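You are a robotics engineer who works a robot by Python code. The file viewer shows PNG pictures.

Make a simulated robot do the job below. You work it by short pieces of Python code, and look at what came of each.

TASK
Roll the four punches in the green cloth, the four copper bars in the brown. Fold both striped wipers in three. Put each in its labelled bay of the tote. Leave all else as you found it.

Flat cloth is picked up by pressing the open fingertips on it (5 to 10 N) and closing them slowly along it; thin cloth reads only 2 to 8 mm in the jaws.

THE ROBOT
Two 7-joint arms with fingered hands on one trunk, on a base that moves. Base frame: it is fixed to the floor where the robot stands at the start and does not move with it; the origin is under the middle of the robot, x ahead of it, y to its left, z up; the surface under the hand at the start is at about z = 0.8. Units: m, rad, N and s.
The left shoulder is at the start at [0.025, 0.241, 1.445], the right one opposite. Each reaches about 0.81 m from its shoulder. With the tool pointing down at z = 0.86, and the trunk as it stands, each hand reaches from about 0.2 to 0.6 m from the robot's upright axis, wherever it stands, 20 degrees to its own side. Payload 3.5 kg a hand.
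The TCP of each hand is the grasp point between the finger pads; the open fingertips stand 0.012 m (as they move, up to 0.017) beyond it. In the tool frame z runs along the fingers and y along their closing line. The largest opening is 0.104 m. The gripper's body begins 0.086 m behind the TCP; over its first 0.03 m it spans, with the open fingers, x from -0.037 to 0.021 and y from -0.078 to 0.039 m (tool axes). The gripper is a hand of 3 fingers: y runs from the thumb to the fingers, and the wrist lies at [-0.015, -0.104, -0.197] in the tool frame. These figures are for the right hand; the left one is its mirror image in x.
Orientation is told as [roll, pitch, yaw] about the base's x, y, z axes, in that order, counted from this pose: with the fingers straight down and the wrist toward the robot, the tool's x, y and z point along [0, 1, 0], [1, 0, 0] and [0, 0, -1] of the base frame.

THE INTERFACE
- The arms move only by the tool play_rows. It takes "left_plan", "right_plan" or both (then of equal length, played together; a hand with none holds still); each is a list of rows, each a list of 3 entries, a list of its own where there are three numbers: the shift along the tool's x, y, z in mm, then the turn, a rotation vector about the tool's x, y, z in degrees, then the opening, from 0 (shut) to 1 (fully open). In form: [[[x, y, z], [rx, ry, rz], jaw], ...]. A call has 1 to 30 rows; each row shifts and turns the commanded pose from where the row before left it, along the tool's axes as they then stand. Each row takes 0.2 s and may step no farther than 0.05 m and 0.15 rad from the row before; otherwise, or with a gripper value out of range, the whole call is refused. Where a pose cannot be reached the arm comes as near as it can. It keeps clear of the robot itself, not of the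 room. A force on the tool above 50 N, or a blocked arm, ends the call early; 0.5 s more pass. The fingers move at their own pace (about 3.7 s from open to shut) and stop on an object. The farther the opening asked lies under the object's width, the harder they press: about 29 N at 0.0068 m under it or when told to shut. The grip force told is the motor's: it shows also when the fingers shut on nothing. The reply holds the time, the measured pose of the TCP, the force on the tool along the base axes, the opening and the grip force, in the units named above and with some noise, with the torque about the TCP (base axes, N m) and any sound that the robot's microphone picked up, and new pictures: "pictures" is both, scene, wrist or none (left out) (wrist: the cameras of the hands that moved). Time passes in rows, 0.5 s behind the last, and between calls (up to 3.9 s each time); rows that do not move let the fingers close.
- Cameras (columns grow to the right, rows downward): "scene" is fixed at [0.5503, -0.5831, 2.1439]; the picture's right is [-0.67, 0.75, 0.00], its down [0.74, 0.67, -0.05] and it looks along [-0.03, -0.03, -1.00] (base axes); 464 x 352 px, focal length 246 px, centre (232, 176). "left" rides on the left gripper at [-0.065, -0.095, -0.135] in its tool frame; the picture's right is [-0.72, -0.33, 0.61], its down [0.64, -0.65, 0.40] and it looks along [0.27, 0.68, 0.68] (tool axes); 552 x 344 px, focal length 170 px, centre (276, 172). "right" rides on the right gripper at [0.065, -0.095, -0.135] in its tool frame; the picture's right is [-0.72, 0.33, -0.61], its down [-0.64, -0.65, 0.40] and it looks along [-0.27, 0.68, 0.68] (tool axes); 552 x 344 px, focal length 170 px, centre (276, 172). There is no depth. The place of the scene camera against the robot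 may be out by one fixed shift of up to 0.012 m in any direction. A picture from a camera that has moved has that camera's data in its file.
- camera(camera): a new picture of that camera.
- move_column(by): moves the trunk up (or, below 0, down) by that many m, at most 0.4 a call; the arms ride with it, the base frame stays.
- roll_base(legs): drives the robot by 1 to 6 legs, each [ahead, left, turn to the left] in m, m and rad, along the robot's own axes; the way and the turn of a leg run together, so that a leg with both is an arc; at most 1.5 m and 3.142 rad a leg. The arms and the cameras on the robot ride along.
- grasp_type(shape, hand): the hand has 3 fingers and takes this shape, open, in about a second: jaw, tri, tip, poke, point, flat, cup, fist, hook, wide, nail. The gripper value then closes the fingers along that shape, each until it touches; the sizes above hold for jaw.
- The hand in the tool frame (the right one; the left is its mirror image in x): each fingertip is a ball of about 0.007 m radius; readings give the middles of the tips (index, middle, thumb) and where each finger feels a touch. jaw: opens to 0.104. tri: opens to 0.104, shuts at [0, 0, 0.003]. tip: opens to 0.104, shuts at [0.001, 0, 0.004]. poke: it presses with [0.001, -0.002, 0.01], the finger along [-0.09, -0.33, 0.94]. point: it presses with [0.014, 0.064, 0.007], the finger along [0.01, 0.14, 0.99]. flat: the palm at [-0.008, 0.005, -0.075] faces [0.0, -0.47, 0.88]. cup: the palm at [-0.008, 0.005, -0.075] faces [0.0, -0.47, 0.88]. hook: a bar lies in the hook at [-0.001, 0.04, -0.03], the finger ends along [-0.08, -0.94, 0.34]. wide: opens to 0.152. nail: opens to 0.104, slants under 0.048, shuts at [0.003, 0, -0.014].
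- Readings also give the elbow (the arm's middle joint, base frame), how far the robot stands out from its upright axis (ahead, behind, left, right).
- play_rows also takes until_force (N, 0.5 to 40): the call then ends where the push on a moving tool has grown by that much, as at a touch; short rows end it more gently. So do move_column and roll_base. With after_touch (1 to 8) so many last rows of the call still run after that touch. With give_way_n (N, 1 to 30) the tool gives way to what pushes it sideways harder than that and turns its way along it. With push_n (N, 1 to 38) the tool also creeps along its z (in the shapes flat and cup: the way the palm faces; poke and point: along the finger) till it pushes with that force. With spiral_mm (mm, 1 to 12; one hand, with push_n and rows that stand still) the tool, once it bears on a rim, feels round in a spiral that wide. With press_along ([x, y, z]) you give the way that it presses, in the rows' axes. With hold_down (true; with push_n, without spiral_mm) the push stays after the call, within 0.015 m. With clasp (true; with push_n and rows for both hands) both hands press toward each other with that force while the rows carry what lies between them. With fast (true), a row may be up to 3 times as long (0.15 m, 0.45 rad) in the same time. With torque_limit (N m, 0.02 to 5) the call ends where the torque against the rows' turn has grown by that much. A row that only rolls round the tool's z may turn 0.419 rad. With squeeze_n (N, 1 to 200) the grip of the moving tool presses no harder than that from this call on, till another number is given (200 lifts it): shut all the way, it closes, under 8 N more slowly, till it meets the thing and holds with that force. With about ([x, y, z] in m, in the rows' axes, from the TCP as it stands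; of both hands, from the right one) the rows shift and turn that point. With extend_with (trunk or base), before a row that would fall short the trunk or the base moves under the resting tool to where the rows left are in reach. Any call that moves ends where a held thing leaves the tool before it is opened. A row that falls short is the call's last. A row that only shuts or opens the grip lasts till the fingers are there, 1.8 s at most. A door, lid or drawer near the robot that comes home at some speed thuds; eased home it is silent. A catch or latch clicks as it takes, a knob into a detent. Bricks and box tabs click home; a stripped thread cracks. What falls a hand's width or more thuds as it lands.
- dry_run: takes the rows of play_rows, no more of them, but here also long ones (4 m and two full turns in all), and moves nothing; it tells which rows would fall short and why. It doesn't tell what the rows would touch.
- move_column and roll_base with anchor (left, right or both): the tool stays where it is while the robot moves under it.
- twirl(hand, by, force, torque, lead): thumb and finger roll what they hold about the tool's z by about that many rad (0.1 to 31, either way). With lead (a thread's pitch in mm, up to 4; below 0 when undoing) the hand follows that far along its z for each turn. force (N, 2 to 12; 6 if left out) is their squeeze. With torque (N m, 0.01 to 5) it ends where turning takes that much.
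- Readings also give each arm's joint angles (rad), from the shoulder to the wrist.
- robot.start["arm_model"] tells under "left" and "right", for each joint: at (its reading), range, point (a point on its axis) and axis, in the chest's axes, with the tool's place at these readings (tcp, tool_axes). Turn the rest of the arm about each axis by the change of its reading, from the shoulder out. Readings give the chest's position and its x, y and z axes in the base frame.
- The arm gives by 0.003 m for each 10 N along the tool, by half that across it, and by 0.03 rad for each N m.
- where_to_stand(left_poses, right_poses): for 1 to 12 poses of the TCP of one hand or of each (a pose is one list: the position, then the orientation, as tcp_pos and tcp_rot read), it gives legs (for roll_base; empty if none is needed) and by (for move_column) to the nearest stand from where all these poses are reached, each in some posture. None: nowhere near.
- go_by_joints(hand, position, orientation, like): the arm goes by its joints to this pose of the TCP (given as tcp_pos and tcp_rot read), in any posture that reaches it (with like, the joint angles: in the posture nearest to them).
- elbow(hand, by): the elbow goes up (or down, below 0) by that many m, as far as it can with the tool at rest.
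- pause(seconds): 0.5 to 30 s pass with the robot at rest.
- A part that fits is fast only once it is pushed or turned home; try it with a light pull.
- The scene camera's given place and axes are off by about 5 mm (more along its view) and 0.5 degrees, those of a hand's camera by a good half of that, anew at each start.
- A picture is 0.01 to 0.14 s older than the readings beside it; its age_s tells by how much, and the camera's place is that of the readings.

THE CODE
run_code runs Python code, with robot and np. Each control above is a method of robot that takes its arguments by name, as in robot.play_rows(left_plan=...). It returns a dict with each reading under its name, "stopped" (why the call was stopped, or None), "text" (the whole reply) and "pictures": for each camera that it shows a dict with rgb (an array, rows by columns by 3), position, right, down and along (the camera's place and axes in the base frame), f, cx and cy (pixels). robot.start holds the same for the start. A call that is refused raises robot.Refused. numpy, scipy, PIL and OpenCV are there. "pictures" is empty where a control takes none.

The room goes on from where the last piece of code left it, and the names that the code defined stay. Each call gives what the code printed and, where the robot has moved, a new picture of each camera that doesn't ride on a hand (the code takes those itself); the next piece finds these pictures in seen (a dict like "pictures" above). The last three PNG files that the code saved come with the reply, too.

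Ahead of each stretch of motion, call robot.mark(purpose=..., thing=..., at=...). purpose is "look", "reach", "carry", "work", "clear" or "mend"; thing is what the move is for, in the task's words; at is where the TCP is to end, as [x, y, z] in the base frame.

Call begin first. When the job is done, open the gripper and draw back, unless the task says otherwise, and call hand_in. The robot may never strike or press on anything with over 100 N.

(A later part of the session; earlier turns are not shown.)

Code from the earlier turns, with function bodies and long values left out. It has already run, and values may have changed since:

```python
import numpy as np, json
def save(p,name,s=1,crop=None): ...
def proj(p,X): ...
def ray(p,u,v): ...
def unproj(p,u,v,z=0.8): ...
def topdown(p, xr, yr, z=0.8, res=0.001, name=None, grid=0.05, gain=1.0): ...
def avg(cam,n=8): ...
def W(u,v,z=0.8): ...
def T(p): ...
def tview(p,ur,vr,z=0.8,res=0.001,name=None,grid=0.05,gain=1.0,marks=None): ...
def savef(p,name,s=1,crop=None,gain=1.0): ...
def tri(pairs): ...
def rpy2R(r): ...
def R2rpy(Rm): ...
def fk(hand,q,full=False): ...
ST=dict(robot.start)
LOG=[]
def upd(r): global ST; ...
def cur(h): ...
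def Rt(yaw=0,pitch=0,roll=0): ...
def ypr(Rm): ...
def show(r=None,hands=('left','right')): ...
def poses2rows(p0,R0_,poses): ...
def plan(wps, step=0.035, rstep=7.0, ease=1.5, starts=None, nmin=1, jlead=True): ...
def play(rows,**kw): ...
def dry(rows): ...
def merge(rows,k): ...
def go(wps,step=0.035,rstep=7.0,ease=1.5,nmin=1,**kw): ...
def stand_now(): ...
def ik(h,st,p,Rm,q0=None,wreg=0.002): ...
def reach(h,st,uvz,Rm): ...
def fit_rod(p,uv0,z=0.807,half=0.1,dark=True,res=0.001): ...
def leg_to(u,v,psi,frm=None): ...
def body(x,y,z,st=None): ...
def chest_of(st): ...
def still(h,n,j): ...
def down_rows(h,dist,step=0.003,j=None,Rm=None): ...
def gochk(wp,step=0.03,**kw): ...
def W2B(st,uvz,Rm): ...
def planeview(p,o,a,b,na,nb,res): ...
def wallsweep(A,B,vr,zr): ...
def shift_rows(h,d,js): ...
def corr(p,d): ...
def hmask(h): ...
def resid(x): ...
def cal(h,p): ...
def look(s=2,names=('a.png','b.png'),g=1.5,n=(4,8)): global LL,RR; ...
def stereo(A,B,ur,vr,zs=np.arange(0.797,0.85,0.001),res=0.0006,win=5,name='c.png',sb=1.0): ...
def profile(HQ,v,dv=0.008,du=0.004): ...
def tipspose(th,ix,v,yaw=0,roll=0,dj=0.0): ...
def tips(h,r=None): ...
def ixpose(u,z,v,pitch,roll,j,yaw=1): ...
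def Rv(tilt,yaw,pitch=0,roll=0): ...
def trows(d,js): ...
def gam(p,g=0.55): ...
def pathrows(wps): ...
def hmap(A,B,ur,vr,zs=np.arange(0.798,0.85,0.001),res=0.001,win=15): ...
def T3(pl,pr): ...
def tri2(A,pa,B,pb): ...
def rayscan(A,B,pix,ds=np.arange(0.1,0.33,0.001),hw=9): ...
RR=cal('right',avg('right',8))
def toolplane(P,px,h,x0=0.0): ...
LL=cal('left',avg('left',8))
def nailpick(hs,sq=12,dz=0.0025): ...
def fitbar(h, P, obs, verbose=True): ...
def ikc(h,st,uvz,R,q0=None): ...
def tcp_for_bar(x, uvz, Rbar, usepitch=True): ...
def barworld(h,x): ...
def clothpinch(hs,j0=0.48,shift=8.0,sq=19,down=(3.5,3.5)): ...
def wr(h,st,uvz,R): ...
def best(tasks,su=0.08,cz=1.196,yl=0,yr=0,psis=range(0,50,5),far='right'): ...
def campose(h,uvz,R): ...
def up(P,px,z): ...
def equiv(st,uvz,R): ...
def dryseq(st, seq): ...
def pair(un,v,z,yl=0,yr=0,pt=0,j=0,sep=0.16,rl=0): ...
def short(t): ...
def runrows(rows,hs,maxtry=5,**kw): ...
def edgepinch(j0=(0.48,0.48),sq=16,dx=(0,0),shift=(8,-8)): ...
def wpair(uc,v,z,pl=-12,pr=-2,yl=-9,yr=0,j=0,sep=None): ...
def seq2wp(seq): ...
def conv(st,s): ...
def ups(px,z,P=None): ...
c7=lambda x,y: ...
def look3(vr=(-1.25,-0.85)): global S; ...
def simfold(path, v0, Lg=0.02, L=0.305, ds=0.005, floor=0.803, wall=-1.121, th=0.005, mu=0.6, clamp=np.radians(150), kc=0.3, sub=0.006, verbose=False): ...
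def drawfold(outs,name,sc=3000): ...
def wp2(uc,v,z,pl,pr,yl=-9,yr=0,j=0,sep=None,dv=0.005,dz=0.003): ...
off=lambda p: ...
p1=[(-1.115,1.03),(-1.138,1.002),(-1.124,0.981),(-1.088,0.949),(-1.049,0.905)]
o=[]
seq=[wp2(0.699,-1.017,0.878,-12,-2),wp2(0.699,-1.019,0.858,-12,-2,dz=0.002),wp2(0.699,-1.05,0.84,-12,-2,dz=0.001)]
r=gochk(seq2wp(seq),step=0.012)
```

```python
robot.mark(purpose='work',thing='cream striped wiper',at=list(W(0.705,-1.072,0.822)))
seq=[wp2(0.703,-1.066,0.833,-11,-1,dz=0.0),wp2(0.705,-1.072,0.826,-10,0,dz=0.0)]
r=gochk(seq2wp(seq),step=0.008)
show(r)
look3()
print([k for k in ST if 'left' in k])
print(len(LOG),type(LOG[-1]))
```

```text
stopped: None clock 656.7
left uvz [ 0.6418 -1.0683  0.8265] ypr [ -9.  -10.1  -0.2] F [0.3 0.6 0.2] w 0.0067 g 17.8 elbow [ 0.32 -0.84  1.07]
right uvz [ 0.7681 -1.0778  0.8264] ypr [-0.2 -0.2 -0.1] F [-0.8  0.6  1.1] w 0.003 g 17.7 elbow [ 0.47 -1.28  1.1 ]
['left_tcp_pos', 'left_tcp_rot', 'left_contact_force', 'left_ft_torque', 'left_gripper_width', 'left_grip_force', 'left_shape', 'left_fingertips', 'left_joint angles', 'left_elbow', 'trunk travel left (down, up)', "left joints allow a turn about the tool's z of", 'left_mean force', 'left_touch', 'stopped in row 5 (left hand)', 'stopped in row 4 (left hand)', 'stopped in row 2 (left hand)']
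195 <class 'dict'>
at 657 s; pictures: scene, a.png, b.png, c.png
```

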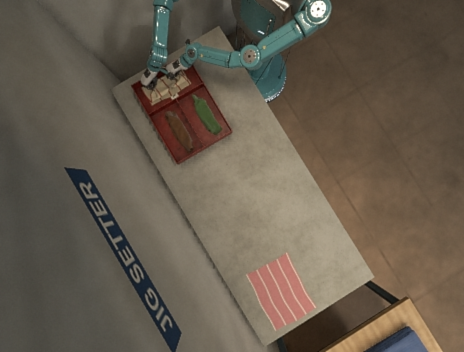

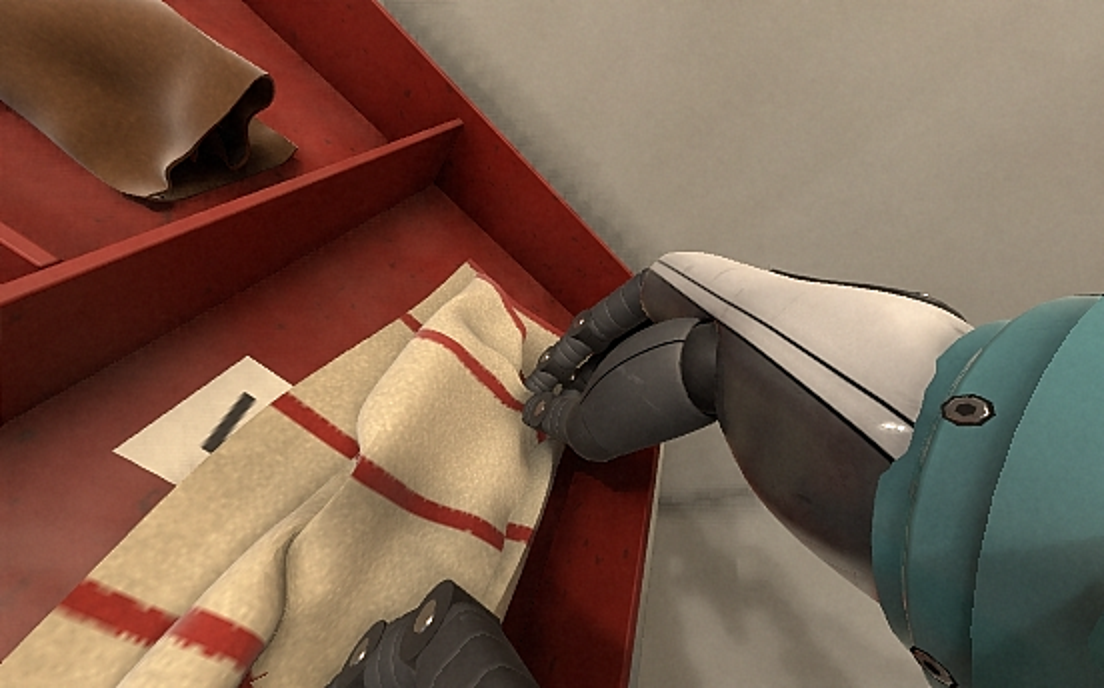

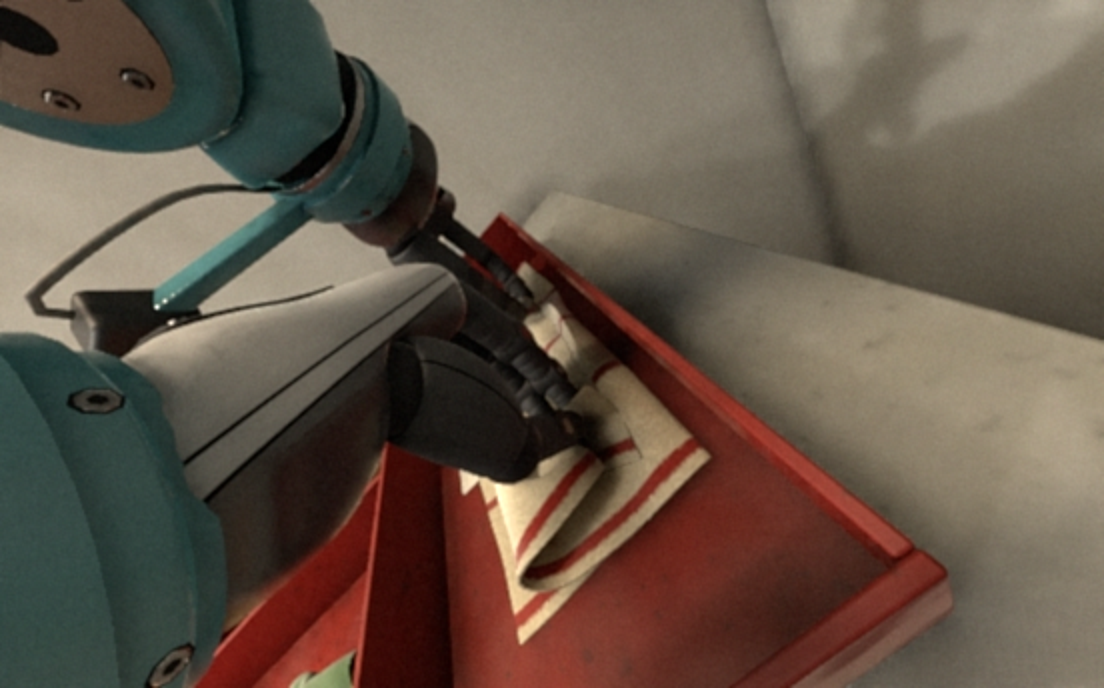

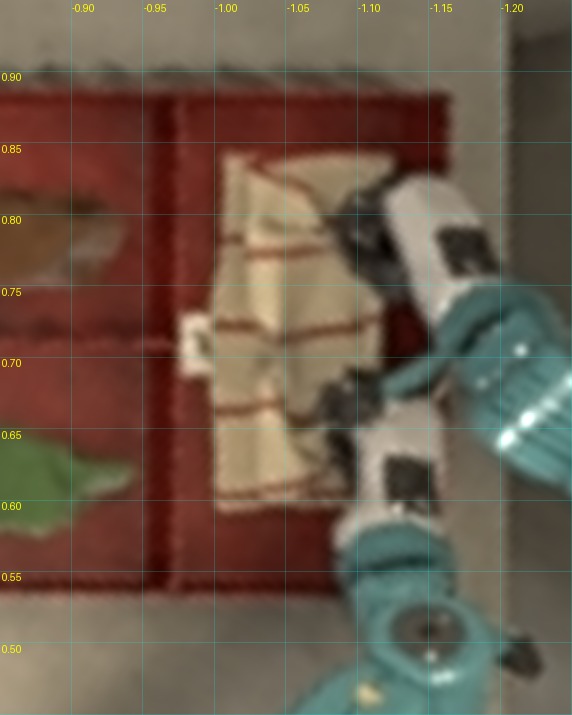

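```python
d={}
for r_ in LOG:
    for h in ('left','right'):
        if r_.get(h+'_shape')=='jaw' and h+'_fingertips' in r_:
            d[round(r_[h+'_gripper_width'],3)]=(h,r_[h+'_fingertips'],r_[h+'_tcp_pos'][2],r_[h+'_contact_force'][2])
for k in sorted(d): print(k,d[k])
for h in ('left','right'): tips(h,r)
tview(RR,(0.60,0.88),(-1.14,-0.96),z=0.815,res=0.0004,name='a.png',gain=1.5)
tview(LL,(0.55,0.88),(-1.14,-0.96),z=0.815,res=0.0004,name='b.png',gain=2.2)
```

```text
0.0 ('right', [[0.0071, 0.0029, 0.0038], [-0.0113, 0.0021, 0.0046], [-0.0012, -0.006, 0.0022]], 0.8723, -1.1)
0.001 ('right', [[0.0053, 0.0062, 0.0027], [-0.0105, 0.0033, 0.0028], [-0.0005, 0.0003, -0.0003]], 0.824, -0.1)
0.002 ('right', [[0.0065, 0.0048, 0.0035], [-0.0099, 0.0027, 0.0023], [-0.0033, -0.0014, -0.0002]], 0.8112, 9.1)
0.003 ('right', [[0.0071, 0.0079, 0.0032], [-0.0109, 0.0051, 0.002], [0.0022, -0.0037, 0.001]], 0.8264, 1.1)
0.004 ('left', [[-0.006, 0.0129, 0.0033], [0.009, 0.006, 0.002], [-0.003, -0.0034, 0.0004]], 0.9757, -5.7)
0.005 ('right', [[0.0059, 0.0075, 0.0039], [-0.0102, 0.0065, 0.0034], [-0.0014, -0.015, 0.0023]], 0.8149, -0.1)
0.006 ('left', [[-0.006, 0.0066, 0.003], [0.0104, 0.0081, 0.0031], [-0.0001, -0.0074, 0.001]], 0.8708, -0.4)
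0.007 ('left', [[-0.006, 0.0066, 0.003], [0.0104, 0.0081, 0.0031], [-0.0012, -0.0062, 0.0015]], 0.8265, 0.2)
0.008 ('left', [[-0.0042, 0.0118, 0.0039], [0.0114, 0.0081, 0.0028], [-0.0024, -0.0028, -0.0001]], 0.8151, 1.4)
0.009 ('right', [[0.006, 0.0082, 0.0015], [-0.0106, 0.0065, 0.0014], [0.0027, -0.0034, 0.0002]], 0.811, 6.2)
0.01 ('right', [[0.0064, 0.0122, 0.0025], [-0.0106, 0.0097, 0.0024], [0.002, 0.0004, -0.0009]], 0.8114, 10.1)
0.011 ('left', [[-0.0067, 0.0107, 0.0033], [0.0108, 0.0099, 0.0027], [-0.0015, -0.0011, -0.0002]], 0.8113, 8.3)
0.012 ('left', [[-0.0046, 0.0074, 0.0022], [0.0111, 0.0106, 0.0022], [-0.0011, -0.0082, 0.0012]], 0.8111, 7.7)
0.014 ('right', [[0.0051, 0.0164, 0.0029], [-0.0112, 0.0152, 0.0033], [0.0001, -0.0066, 0.0008]], 0.8148, 1.7)
0.016 ('right', [[0.0046, 0.0139, 0.0027], [-0.0104, 0.0154, 0.0027], [0.0006, -0.0099, 0.0011]], 0.8125, 3.1)
0.017 ('right', [[0.006, 0.0167, 0.0027], [-0.0113, 0.0132, 0.0024], [0.0008, -0.0053, -0.0001]], 0.8107, 9.1)
0.018 ('left', [[-0.0064, 0.0151, 0.0033], [0.0114, 0.0132, 0.0014], [-0.0003, -0.0055, -0.0011]], 0.811, 7.2)
0.019 ('right', [[0.0058, 0.0151, 0.0036], [-0.0109, 0.0151, 0.0031], [0.0001, -0.0161, 0.0026]], 0.812, 8.4)
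0.02 ('right', [[0.0062, 0.0136, 0.0031], [-0.011, 0.016, 0.0031], [0.0001, -0.0097, 0.0014]], 0.8119, 1.3)
0.022 ('right', [[0.0063, 0.0123, 0.0013], [-0.0111, 0.0175, 0.0022], [0.0009, -0.0092, 0.0]], 0.8111, 0.6)
0.026 ('right', [[0.0058, 0.0227, 0.0033], [-0.0111, 0.0224, 0.0041], [-0.0003, -0.023, 0.0029]], 0.8847, -0.8)
0.028 ('right', [[0.0055, 0.0175, 0.0032], [-0.0115, 0.0212, 0.0026], [0.0006, -0.0186, 0.0019]], 0.8121, 2.1)
0.029 ('right', [[0.0064, 0.0227, 0.0041], [-0.0113, 0.0227, 0.0038], [-0.0003, -0.024, 0.0025]], 0.8171, 0.8)
0.03 ('right', [[0.0059, 0.0209, 0.0041], [-0.0111, 0.0219, 0.0045], [-0.0003, -0.0214, 0.0028]], 0.8154, -0.1)
0.031 ('right', [[0.0064, 0.0227, 0.0041], [-0.0113, 0.0227, 0.0038], [-0.0004, -0.0249, 0.0027]], 0.8141, 0.5)
0.032 ('right', [[0.0058, 0.0244, 0.0037], [-0.0105, 0.0254, 0.0041], [-0.0005, -0.024, 0.0025]], 0.8123, 0.4)
0.033 ('left', [[-0.0059, 0.025, 0.0036], [0.0111, 0.0235, 0.0046], [-0.0004, -0.0237, 0.0029]], 0.8128, 3.2)
0.034 ('right', [[0.0065, 0.0243, 0.0041], [-0.0114, 0.0244, 0.0039], [0.0007, -0.0249, 0.0031]], 0.8211, 0.7)
0.035 ('right', [[0.006, 0.0249, 0.0049], [-0.0114, 0.0244, 0.0039], [0.0007, -0.0249, 0.0031]], 0.8122, 0.7)
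0.036 ('right', [[0.0066, 0.0244, 0.004], [-0.0112, 0.0263, 0.0041], [0.0002, -0.0259, 0.0026]], 0.8906, 0.0)
0.037 ('right', [[0.006, 0.0273, 0.0041], [-0.0107, 0.0263, 0.0043], [-0.0005, -0.0273, 0.0036]], 0.9114, -0.4)
0.038 ('left', [[-0.0062, 0.0265, 0.0039], [0.011, 0.0265, 0.0042], [0.0002, -0.0269, 0.0025]], 0.9142, -0.3)
0.039 ('right', [[0.0058, 0.0271, 0.0034], [-0.0104, 0.0269, 0.004], [-0.0005, -0.0266, 0.0032]], 0.9154, 0.5)
0.04 ('right', [[0.0055, 0.0296, 0.0035], [-0.0115, 0.0279, 0.0048], [0.0012, -0.0218, 0.002]], 0.812, 8.7)
0.041 ('right', [[0.006, 0.028, 0.0046], [-0.0109, 0.0276, 0.0042], [-0.0014, -0.0286, 0.0022]], 0.8501, 0.4)
0.042 ('right', [[0.0052, 0.0276, 0.004], [-0.0113, 0.0271, 0.0029], [0.0003, -0.0287, 0.0034]], 0.8751, -0.5)
0.043 ('left', [[-0.0064, 0.0279, 0.0041], [0.0114, 0.0281, 0.0043], [-0.0001, -0.0292, 0.0042]], 0.8128, 8.9)
0.044 ('left', [[-0.0055, 0.0276, 0.0032], [0.0109, 0.029, 0.0037], [-0.0007, -0.0293, 0.0019]], 0.8123, 6.4)
0.046 ('right', [[0.0063, 0.0303, 0.0032], [-0.0113, 0.0325, 0.0037], [-0.0009, -0.0331, 0.0029]], 0.817, 0.3)
0.047 ('left', [[-0.0066, 0.0316, 0.0047], [0.0107, 0.0321, 0.0043], [0.0005, -0.0327, 0.0035]], 0.8206, -0.6)
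0.048 ('right', [[0.006, 0.0315, 0.0031], [-0.0108, 0.032, 0.0037], [-0.0001, -0.0324, 0.0032]], 0.8197, 0.2)
0.049 ('right', [[0.0061, 0.0324, 0.004], [-0.011, 0.0321, 0.0039], [-0.0001, -0.032, 0.0033]], 0.8126, 9.1)
0.05 ('right', [[0.006, 0.0315, 0.0031], [-0.0108, 0.032, 0.0037], [-0.0009, -0.0324, 0.0031]], 0.8125, 5.3)
0.051 ('left', [[-0.0063, 0.0317, 0.0037], [0.0109, 0.0322, 0.0036], [0.0, -0.0325, 0.0023]], 0.8205, -1.1)
0.056 ('left', [[-0.0062, 0.0382, 0.0038], [0.0118, 0.0327, 0.0038], [0.0002, -0.0339, 0.0041]], 0.819, 0.0)
0.058 ('right', [[0.0062, 0.0395, 0.004], [-0.0107, 0.0315, 0.0041], [0.0002, -0.0349, 0.0022]], 0.8192, 0.1)
0.062 ('left', [[-0.0065, 0.0376, 0.0042], [0.0107, 0.0373, 0.0039], [-0.0006, -0.0373, 0.0027]], 0.8421, -0.2)
0.067 ('right', [[0.0069, 0.0407, 0.0042], [-0.0106, 0.0403, 0.0044], [-0.0003, -0.041, 0.003]], 0.8155, 0.4)
0.072 ('right', [[0.006, 0.0429, 0.0038], [-0.0111, 0.0424, 0.0043], [-0.0003, -0.0442, 0.0035]], 0.8148, 0.5)
0.073 ('right', [[0.0057, 0.0427, 0.0039], [-0.0119, 0.043, 0.0031], [0.0003, -0.0438, 0.0032]], 0.8142, 1.3)
0.076 ('left', [[-0.0056, 0.0438, 0.0042], [0.0106, 0.0438, 0.0039], [-0.0003, -0.0444, 0.0031]], 0.8145, -0.2)
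0.078 ('left', [[-0.0057, 0.0466, 0.0037], [0.0107, 0.0463, 0.004], [0.0003, -0.047, 0.0027]], 0.8141, -0.4)
0.096 ('right', [[0.0064, 0.0566, 0.0034], [-0.0111, 0.0587, 0.0043], [-0.0002, -0.0596, 0.001]], 0.8482, -0.1)
0.097 ('left', [[-0.0044, 0.056, 0.0039], [0.0111, 0.056, 0.004], [-0.0026, -0.0578, 0.0021]], 0.8507, -0.6)
0.099 ('left', [[-0.0058, 0.0538, 0.0043], [0.0109, 0.0508, 0.0038], [-0.0002, -0.059, 0.0025]], 0.8744, -1.1)
0.1 ('right', [[0.0065, 0.0547, 0.0044], [-0.0101, 0.0508, 0.0046], [0.0013, -0.0596, 0.0018]], 0.8739, 0.0)
0.103 ('right', [[0.0053, 0.0539, 0.0043], [-0.0106, 0.0592, 0.0039], [0.0013, -0.0596, 0.0018]], 0.8739, 0.4)
0.104 ('left', [[-0.0061, 0.0575, 0.0023], [0.0107, 0.0586, 0.0036], [0.0004, -0.0594, 0.0025]], 0.96, -0.6)
left index [ 0.6478 -1.0753  0.8247] thumb [ 0.6358 -1.0686  0.8239] touch []
right index [ 0.776  -1.0707  0.8232] thumb [ 0.7644 -1.0756  0.8254] touch []
at 657 s; pictures: a.png, b.png
```

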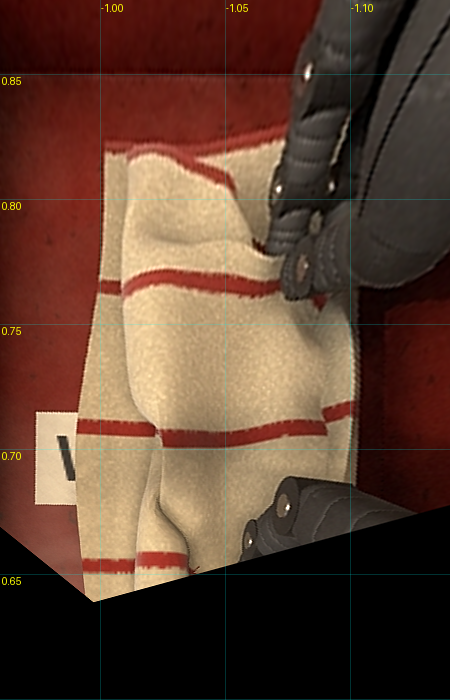

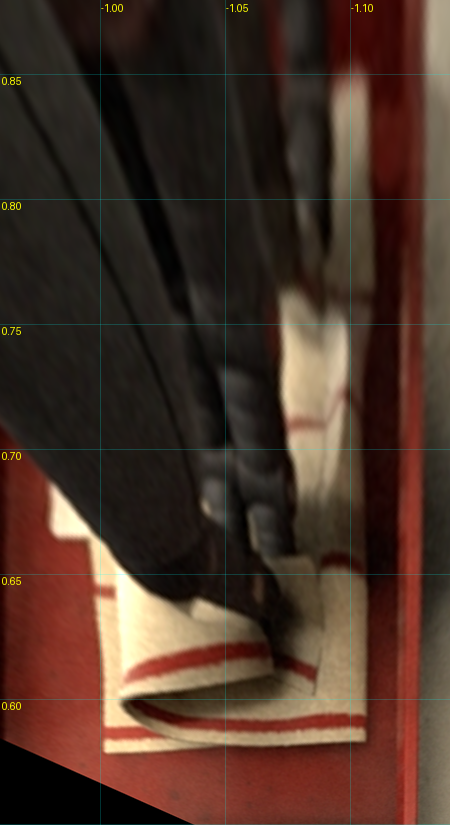

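```python
robot.mark(purpose='work',thing='cream striped wiper',at=list(W(0.705,-1.075,0.821)))
wl=[((0.6418,-1.070,0.8245),Rt(-9,-9),0),((0.6418,-1.072,0.823),Rt(-9,-8),0)]+[((0.6418,-1.072,0.823),Rt(-9,-8),0)]*3
wr=[((0.768,-1.079,0.8245),Rt(0,0),0),((0.768,-1.080,0.823),Rt(0,0),0)]+[((0.768,-1.080,0.823),Rt(0,0),0)]*3
rows=pathrows({'left':wl,'right':wr})
print(dry(rows)['text'].split('\n')[0])
r=play(rows,push_n=3)
show(r); print(r['text'][:600])
for h in ('left','right'): tips(h,r)
```

```text
every row is in reach
stopped: None clock 658.1
left uvz [ 0.6429 -1.0714  0.8183] ypr [-9.  -8.1  0.2] F [-0.7  0.7  0.7] w 0.0067 g 18.3 elbow [ 0.32 -0.85  1.07]
right uvz [ 0.7682 -1.0798  0.8219] ypr [-0.2 -0.2 -0.1] F [-0.3  1.1  1.3] w 0.003 g 17.7 elbow [ 0.47 -1.28  1.1 ]
clock: 658.1
left_tcp_pos: [0.2994, -1.2131, 0.8183]
left_tcp_rot: [0.003, -0.141, -0.455]
left_contact_force: [-0.5, 0.9, 0.7]
left_mean force: [-0.24, 0.76, 0.6]
left_ft_torque: [-0.1, -0.13, -0.03]
left_gripper_width: 0.0067
left_grip_force: 18.3
left_shape: jaw
left_fingertips: [[-0.006, 0.0066, 0.003], [0.0104, 0.0081, 0.0031], [-0.0012, -0.0062, 0.0015]]
left_joint angles: [1.251, -0.321, -1.599, 0.759, 0.508, -0.81, 1.028]
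left_elbow: [0.052, -0.909, 1.072]
right_tcp_pos: [0.4167, -1.2579, 0.8219]
right_tcp_rot: [-0.002, -0.003, -0.302]
right_contact_force: [0.0, 1.1, 1.3]
right_mean fo
left index [ 0.6488 -1.0784  0.8162] thumb [ 0.6368 -1.0717  0.8159] touch []
right index [ 0.7761 -1.0727  0.8187] thumb [ 0.7645 -1.0776  0.8209] touch []
at 658 s; pictures: scene
```

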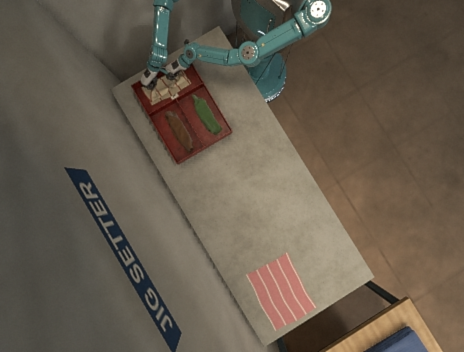

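```python
robot.mark(purpose='work',thing='cream striped wiper',at=list(W(0.705,-1.076,0.821)))
n=10; wl=[];wr=[]
for i in range(1,n+1):
    f=i/n; j=0.06+f*(0.56-0.06)
    wl.append(((0.6429-0.027*f,-1.0714-0.002*f,0.8183+0.0015*min(1,2*f)),Rt(-9+2*f,-8+6*f),j))
    wr.append(((0.7682+0.027*f,-1.0798-0.002*f,0.8219),Rt(0,0),j))
wl+=[wl[-1]]; wr+=[wr[-1]]
rows=pathrows({'left':wl,'right':wr})
t=dry(rows)['text']; print(t.split('\n')[0])
if t.startswith('every'):
    r=play(rows,push_n=3)
    show(r)
    for h in ('left','right'): tips(h,r)
    look3()
```

```text
every row is in reach
stopped: None clock 660.9
left uvz [ 0.616  -1.0738  0.8196] ypr [-6.8 -2.1 -0.2] F [-1.1  0.8  0.1] w 0.0505 g 6.1 elbow [ 0.32 -0.85  1.07]
right uvz [ 0.7948 -1.0818  0.8222] ypr [0.3 0.2 0.2] F [-0.6  0.9 -0.5] w 0.0578 g 0.1 elbow [ 0.47 -1.25  1.1 ]
left index [ 0.6435 -1.0834  0.8174] thumb [ 0.5841 -1.0703  0.8146] touch []
right index [ 0.8316 -1.0766  0.8183] thumb [ 0.7579 -1.0822  0.8196] touch []
at 661 s; pictures: scene, a.png, b.png, c.png
```

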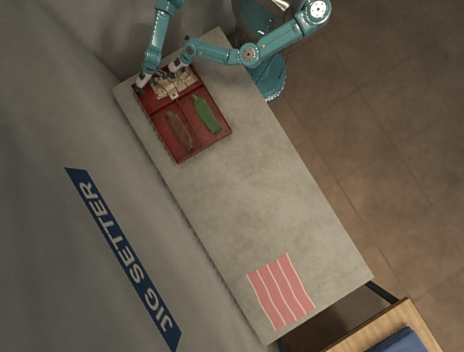

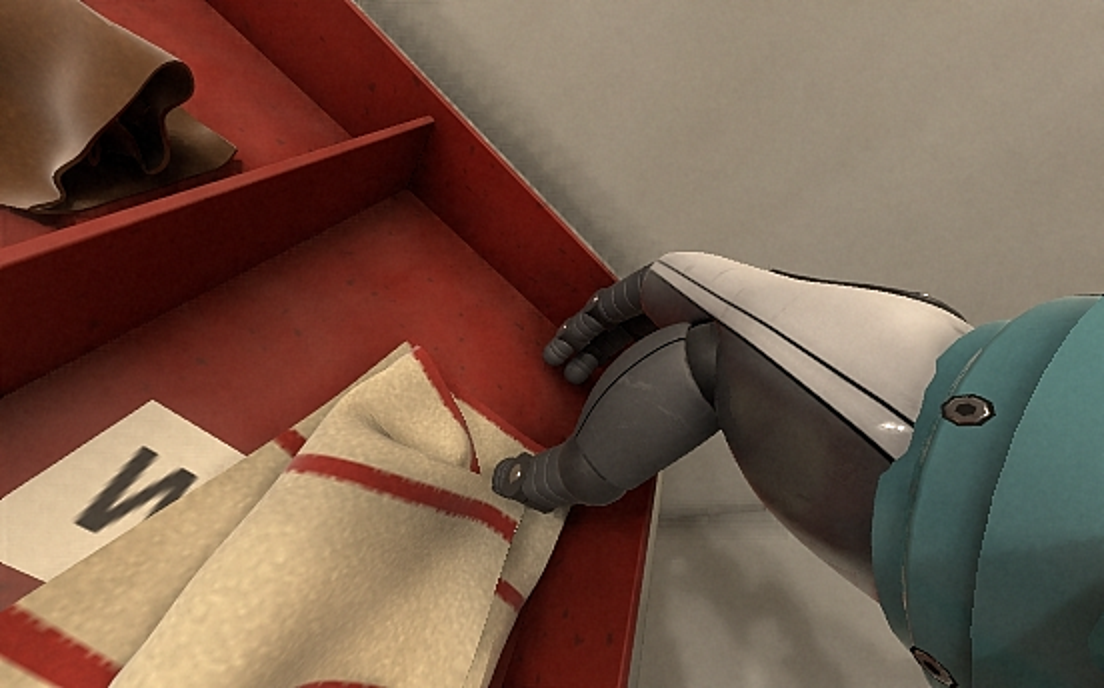

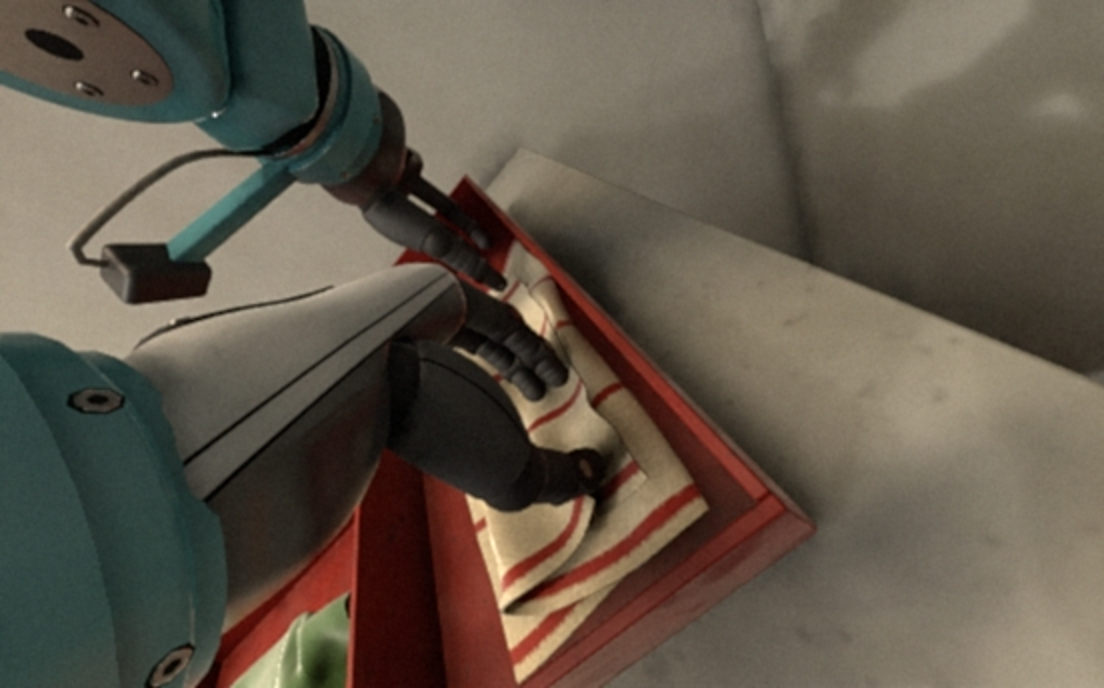

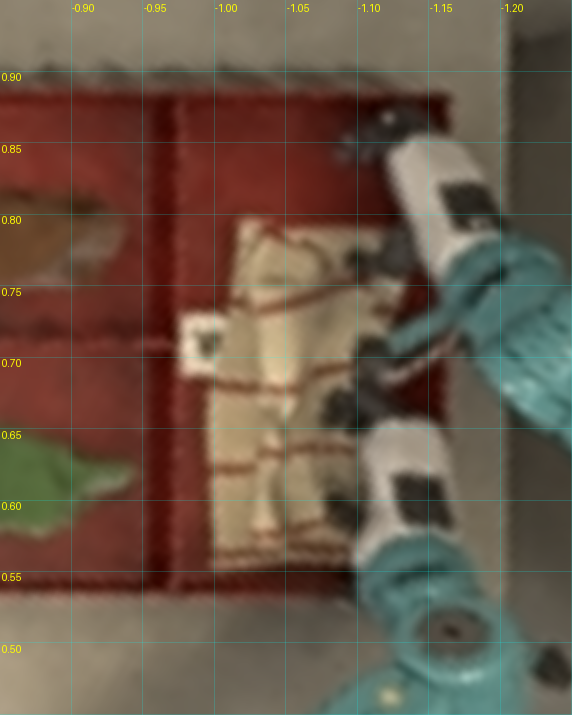

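```python
tview(RR,(0.60,0.88),(-1.14,-0.96),z=0.815,res=0.0004,name='a.png',gain=1.5)
tview(LL,(0.51,0.80),(-1.14,-0.96),z=0.812,res=0.0004,name='b.png',gain=2.2)
savef(LL,'c.png',6,(220,110,400,344),2.2)
```

```text
at 661 s; pictures: a.png, b.png, c.png
```

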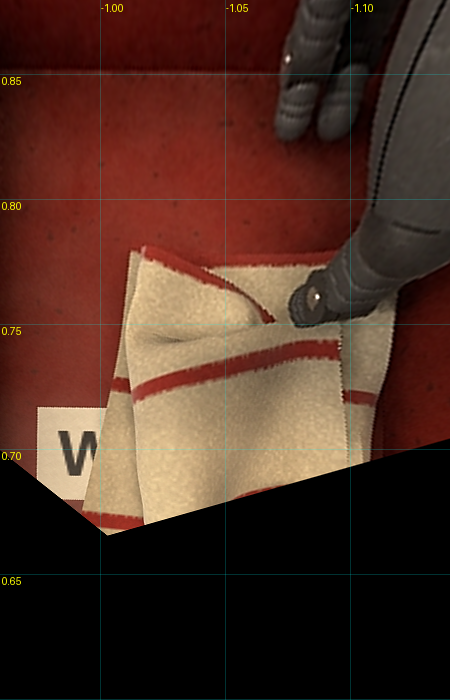

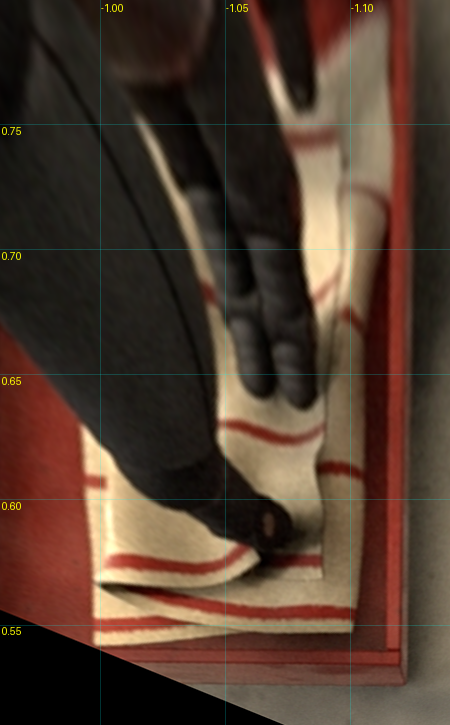

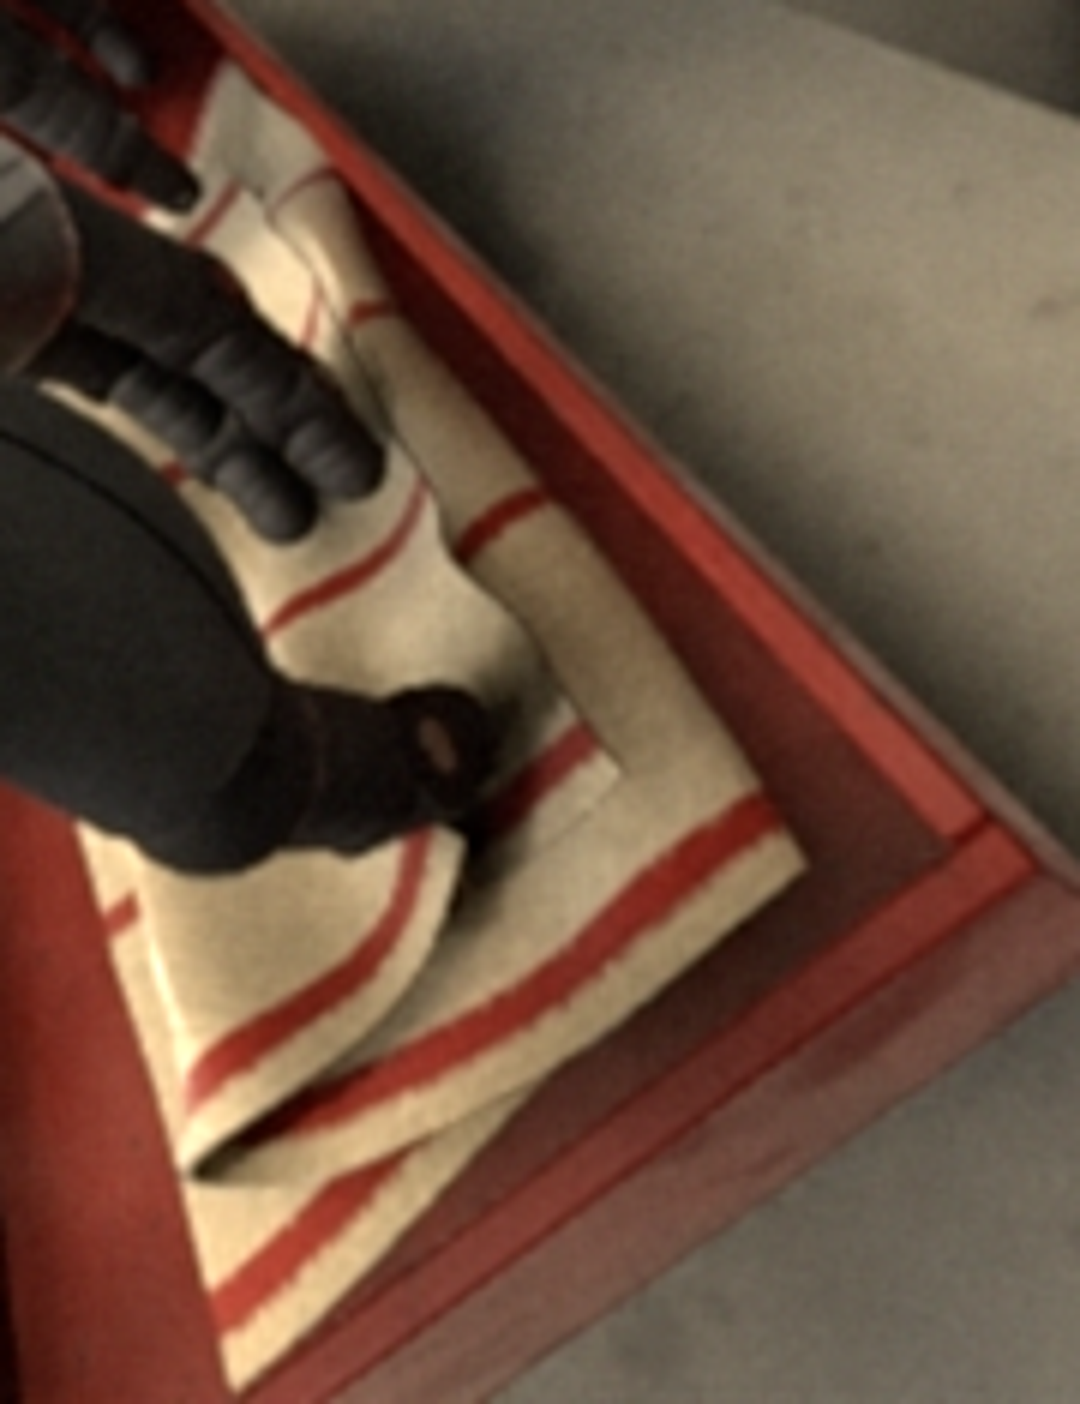

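```python
robot.mark(purpose='mend',thing='cream striped wiper',at=list(W(0.813,-1.070,0.818)))
wr=[((0.795,-1.082,0.8222-0.0015*i),Rt(0,0),0.56) for i in range(1,6)]
r=play(pathrows({'right':wr}),until_force=3)
show(r); tips('right',r)
```

```text
stopped: stopped in row 5 (right hand): the force on the tool changed by as much as was asked; the commanded pose now lies on the row's line, as far along as the tool got clock 662.7
left uvz [ 0.616  -1.0738  0.8196] ypr [-6.8 -2.1 -0.2] F [-1.   0.6 -0.1] w 0.0365 g 1.2 elbow [ 0.32 -0.85  1.07]
right uvz [ 0.7953 -1.0819  0.8184] ypr [-0.2  0.3  0.2] F [-0.2  1.1  1.5] w 0.0578 g 0.0 elbow [ 0.47 -1.24  1.1 ]
right index [ 0.8321 -1.077   0.8144] thumb [ 0.7584 -1.0819  0.8159] touch []
at 663 s; pictures: scene
```

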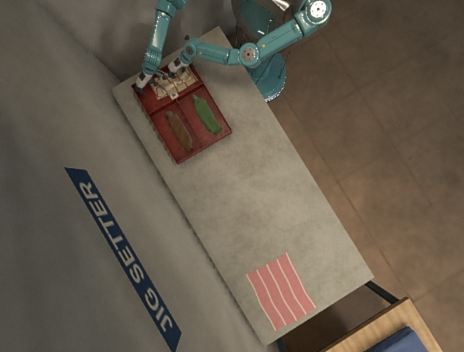

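```python
print(r['text']); tips('left',r); print(LOG[-2]['text'])
look3()
```

```text
clock: 662.7
left_tcp_pos: [0.273, -1.2074, 0.8196]
left_tcp_rot: [-0.003, -0.037, -0.417]
left_contact_force: [-0.8, 0.9, -0.1]
left_ft_torque: [-0.1, -0.13, -0.03]
left_gripper_width: 0.0365
left_grip_force: 1.2
left_shape: jaw
left_fingertips: [[-0.006, 0.0233, 0.0043], [0.0101, 0.0243, 0.0042], [0.0005, -0.0268, 0.003]]
left_joint angles: [1.255, -0.3, -1.566, 0.855, 0.576, -0.958, 1.019]
left_elbow: [0.055, -0.903, 1.072]
right_tcp_pos: [0.442, -1.2679, 0.8184]
right_tcp_rot: [0.003, 0.005, -0.302]
right_contact_force: [0.1, 1.1, 1.5]
right_ft_torque: [-0.13, 0.06, -0.05]
right_gripper_width: 0.0578
right_grip_force: 0.0
right_shape: jaw
right_fingertips: [[0.005, 0.0368, 0.0038], [-0.0112, 0.0362, 0.0041], [-0.0002, -0.0369, 0.0027]]
right_joint angles: [1.372, 0.281, -1.525, 0.654, 0.883, -0.834, 0.948]
right_elbow: [0.081, -1.324, 1.098]
right joints allow a turn about the tool's z of: [0.349, -0.349]
trunk travel left (down, up): [-0.291, 0.463]
robot x, y, heading: [-0.2651, -1.0217, -0.01]
stands out: [0.78, 0.24, 0.31, 0.36]
chest position: [-0.2175, -1.0236, 1.1969]
chest axes: [[0.9908, -0.0116, -0.1346], [0.0117, 0.9999, -0.0001], [0.1346, -0.0015, 0.9909]]
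stopped in row 5 (right hand): the force on the tool changed by as much as was asked; the commanded pose now lies on the row's line, as far along as the tool got
left index [ 0.6385 -1.0825  0.8162] thumb [ 0.5895 -1.0701  0.8156] touch []
clock: 660.9
left_tcp_pos: [0.273, -1.2074, 0.8196]
left_tcp_rot: [-0.003, -0.037, -0.417]
left_contact_force: [-0.8, 1.1, 0.1]
left_ft_torque: [-0.11, -0.08, -0.05]
left_gripper_width: 0.0505
left_grip_force: 6.1
left_shape: jaw
left_fingertips: [[-0.0063, 0.0284, 0.0033], [0.0106, 0.0329, 0.002], [-0.0003, -0.0322, 0.0038]]
left_joint angles: [1.255, -0.3, -1.566, 0.855, 0.576, -0.96, 1.018]
left_elbow: [0.055, -0.903, 1.072]
right_tcp_pos: [0.4416, -1.2677, 0.8222]
right_tcp_rot: [0.003, 0.003, -0.293]
right_contact_force: [-0.3, 1.0, -0.5]
right_ft_torque: [-0.12, -0.09, -0.04]
right_gripper_width: 0.0578
right_grip_force: 0.1
right_shape: jaw
right_fingertips: [[0.005, 0.0368, 0.0038], [-0.0112, 0.0362, 0.0041], [-0.0002, -0.0369, 0.0027]]
right_joint angles: [1.379, 0.295, -1.529, 0.682, 0.883, -0.841, 0.951]
right_elbow: [0.08, -1.328, 1.1]
left joints allow a turn about the tool's z of: [0.698, -0.175]
right joints allow a turn about the tool's z of: [0.349, -0.349]
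trunk travel left (down, up): [-0.291, 0.463]
robot x, y, heading: [-0.2651, -1.0217, -0.01]
stands out: [0.78, 0.24, 0.31, 0.36]
chest position: [-0.2175, -1.0237, 1.1969]
chest axes: [[0.9908, -0.0116, -0.1346], [0.0117, 0.9999, 0.0001], [0.1346, -0.0016, 0.9909]]
at 663 s; pictures: a.png, b.png, c.png
```

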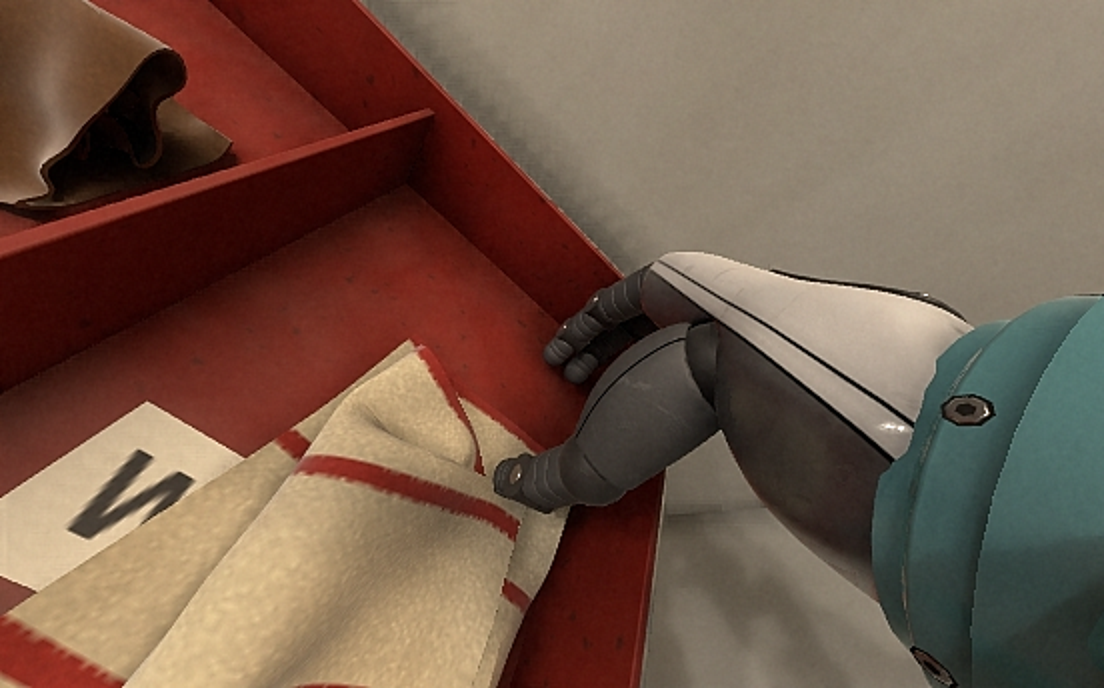

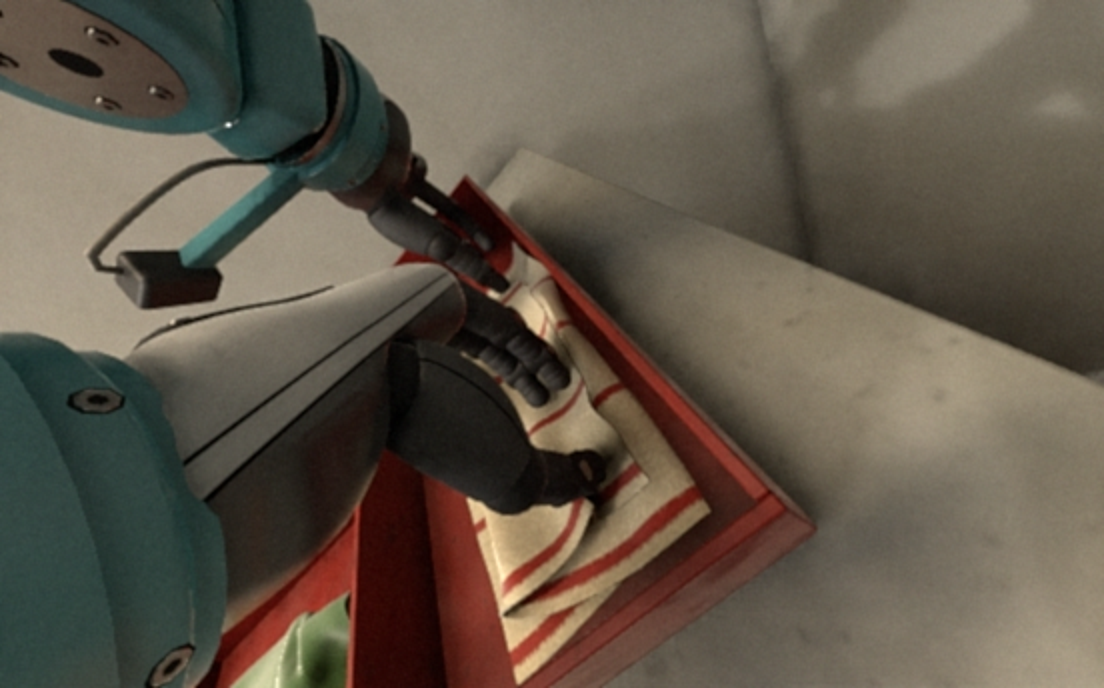

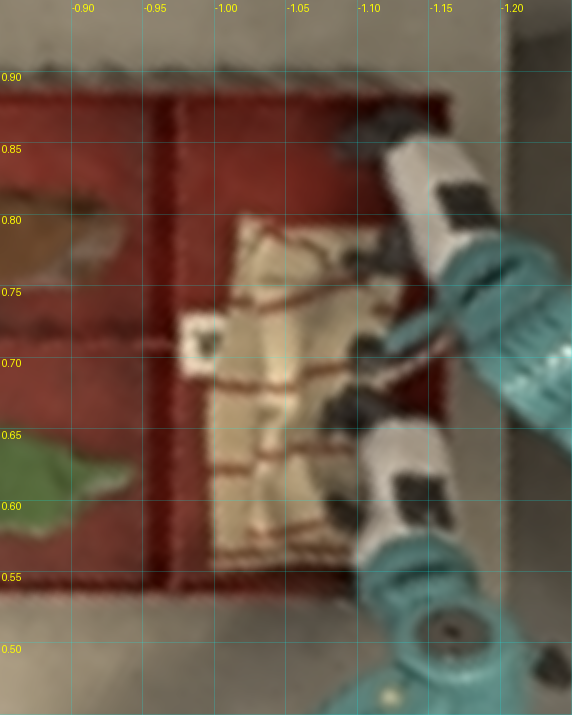

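```python
robot.mark(purpose='mend',thing='cream striped wiper',at=list(W(0.812,-1.070,0.818)))
n=7; wl=[];wr=[]
dzl=[0,0,0.002,0.007,0.016,0.028,0.04]
for i in range(1,n+1):
    f=i/n
    wl.append(((0.616,-1.0738,0.8196+dzl[i-1]),Rt(-7,-2),0.5))
    wr.append(((0.7953+0.016*f,-1.082+0.012*f,0.818),Rt(0,0),0.56-0.31*f))
rows=pathrows({'left':wl,'right':wr})
t=dry(rows)['text']; print(t.split('\n')[0])
if t.startswith('every'):
    r=play(rows,squeeze_n=200)
    show(r)
    for h in ('left','right'): tips(h,r)
    look3()
```

```text
right hand would fall short: row 7 (row 7: the arm is stretched; short by 0.003 m and 0.0 rad; the last pose is in reach with the trunk moved by -0.1 m; with extend_with the robot looks for a place from which the rows are in reach)
at 663 s; pictures: scene
```

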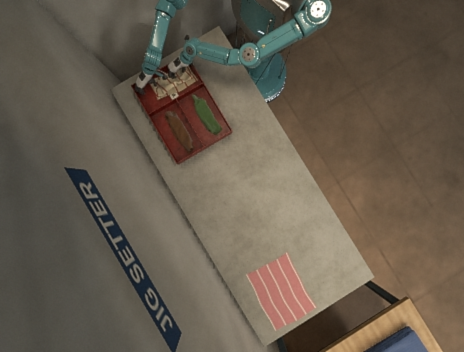

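```python
n=7; wl=[];wr=[]
for i in range(1,n+1):
    f=i/n; j=0.56-0.31*f; y=0.007+j*0.052; p=5*f
    wl.append(((0.616,-1.0738,0.8196+dzl[i-1]),Rt(-7,-2),0.5))
    wr.append(((0.7953+0.016*f,-1.082+0.012*f,0.818+y*np.sin(np.radians(p))),Rt(0,-p),j))
rows=pathrows({'left':wl,'right':wr})
t=dry(rows)['text']; print(t.split('\n')[0])
if t.startswith('every'):
    r=play(rows,squeeze_n=200)
    show(r)
    for h in ('left','right'): tips(h,r)
    look3()
```

```text
every row is in reach
stopped: None clock 664.6
left uvz [ 0.6166 -1.074   0.8594] ypr [-6.8 -2.1 -0.3] F [-1.2  1.1 -0.5] w 0.0505 g 0.1 elbow [ 0.33 -0.84  1.09]
right uvz [ 0.8121 -1.0705  0.819 ] ypr [ 0.2 -5.3 -0.2] F [-0.3  1.1 -0.4] w 0.023 g 0.1 elbow [ 0.46 -1.22  1.09]
left index [ 0.6479 -1.0844  0.8561] thumb [ 0.5831 -1.0703  0.8546] touch []
right index [ 0.8196 -1.0652  0.8203] thumb [ 0.8099 -1.0699  0.8215] touch []
at 665 s; pictures: scene, a.png, b.png, c.png
```

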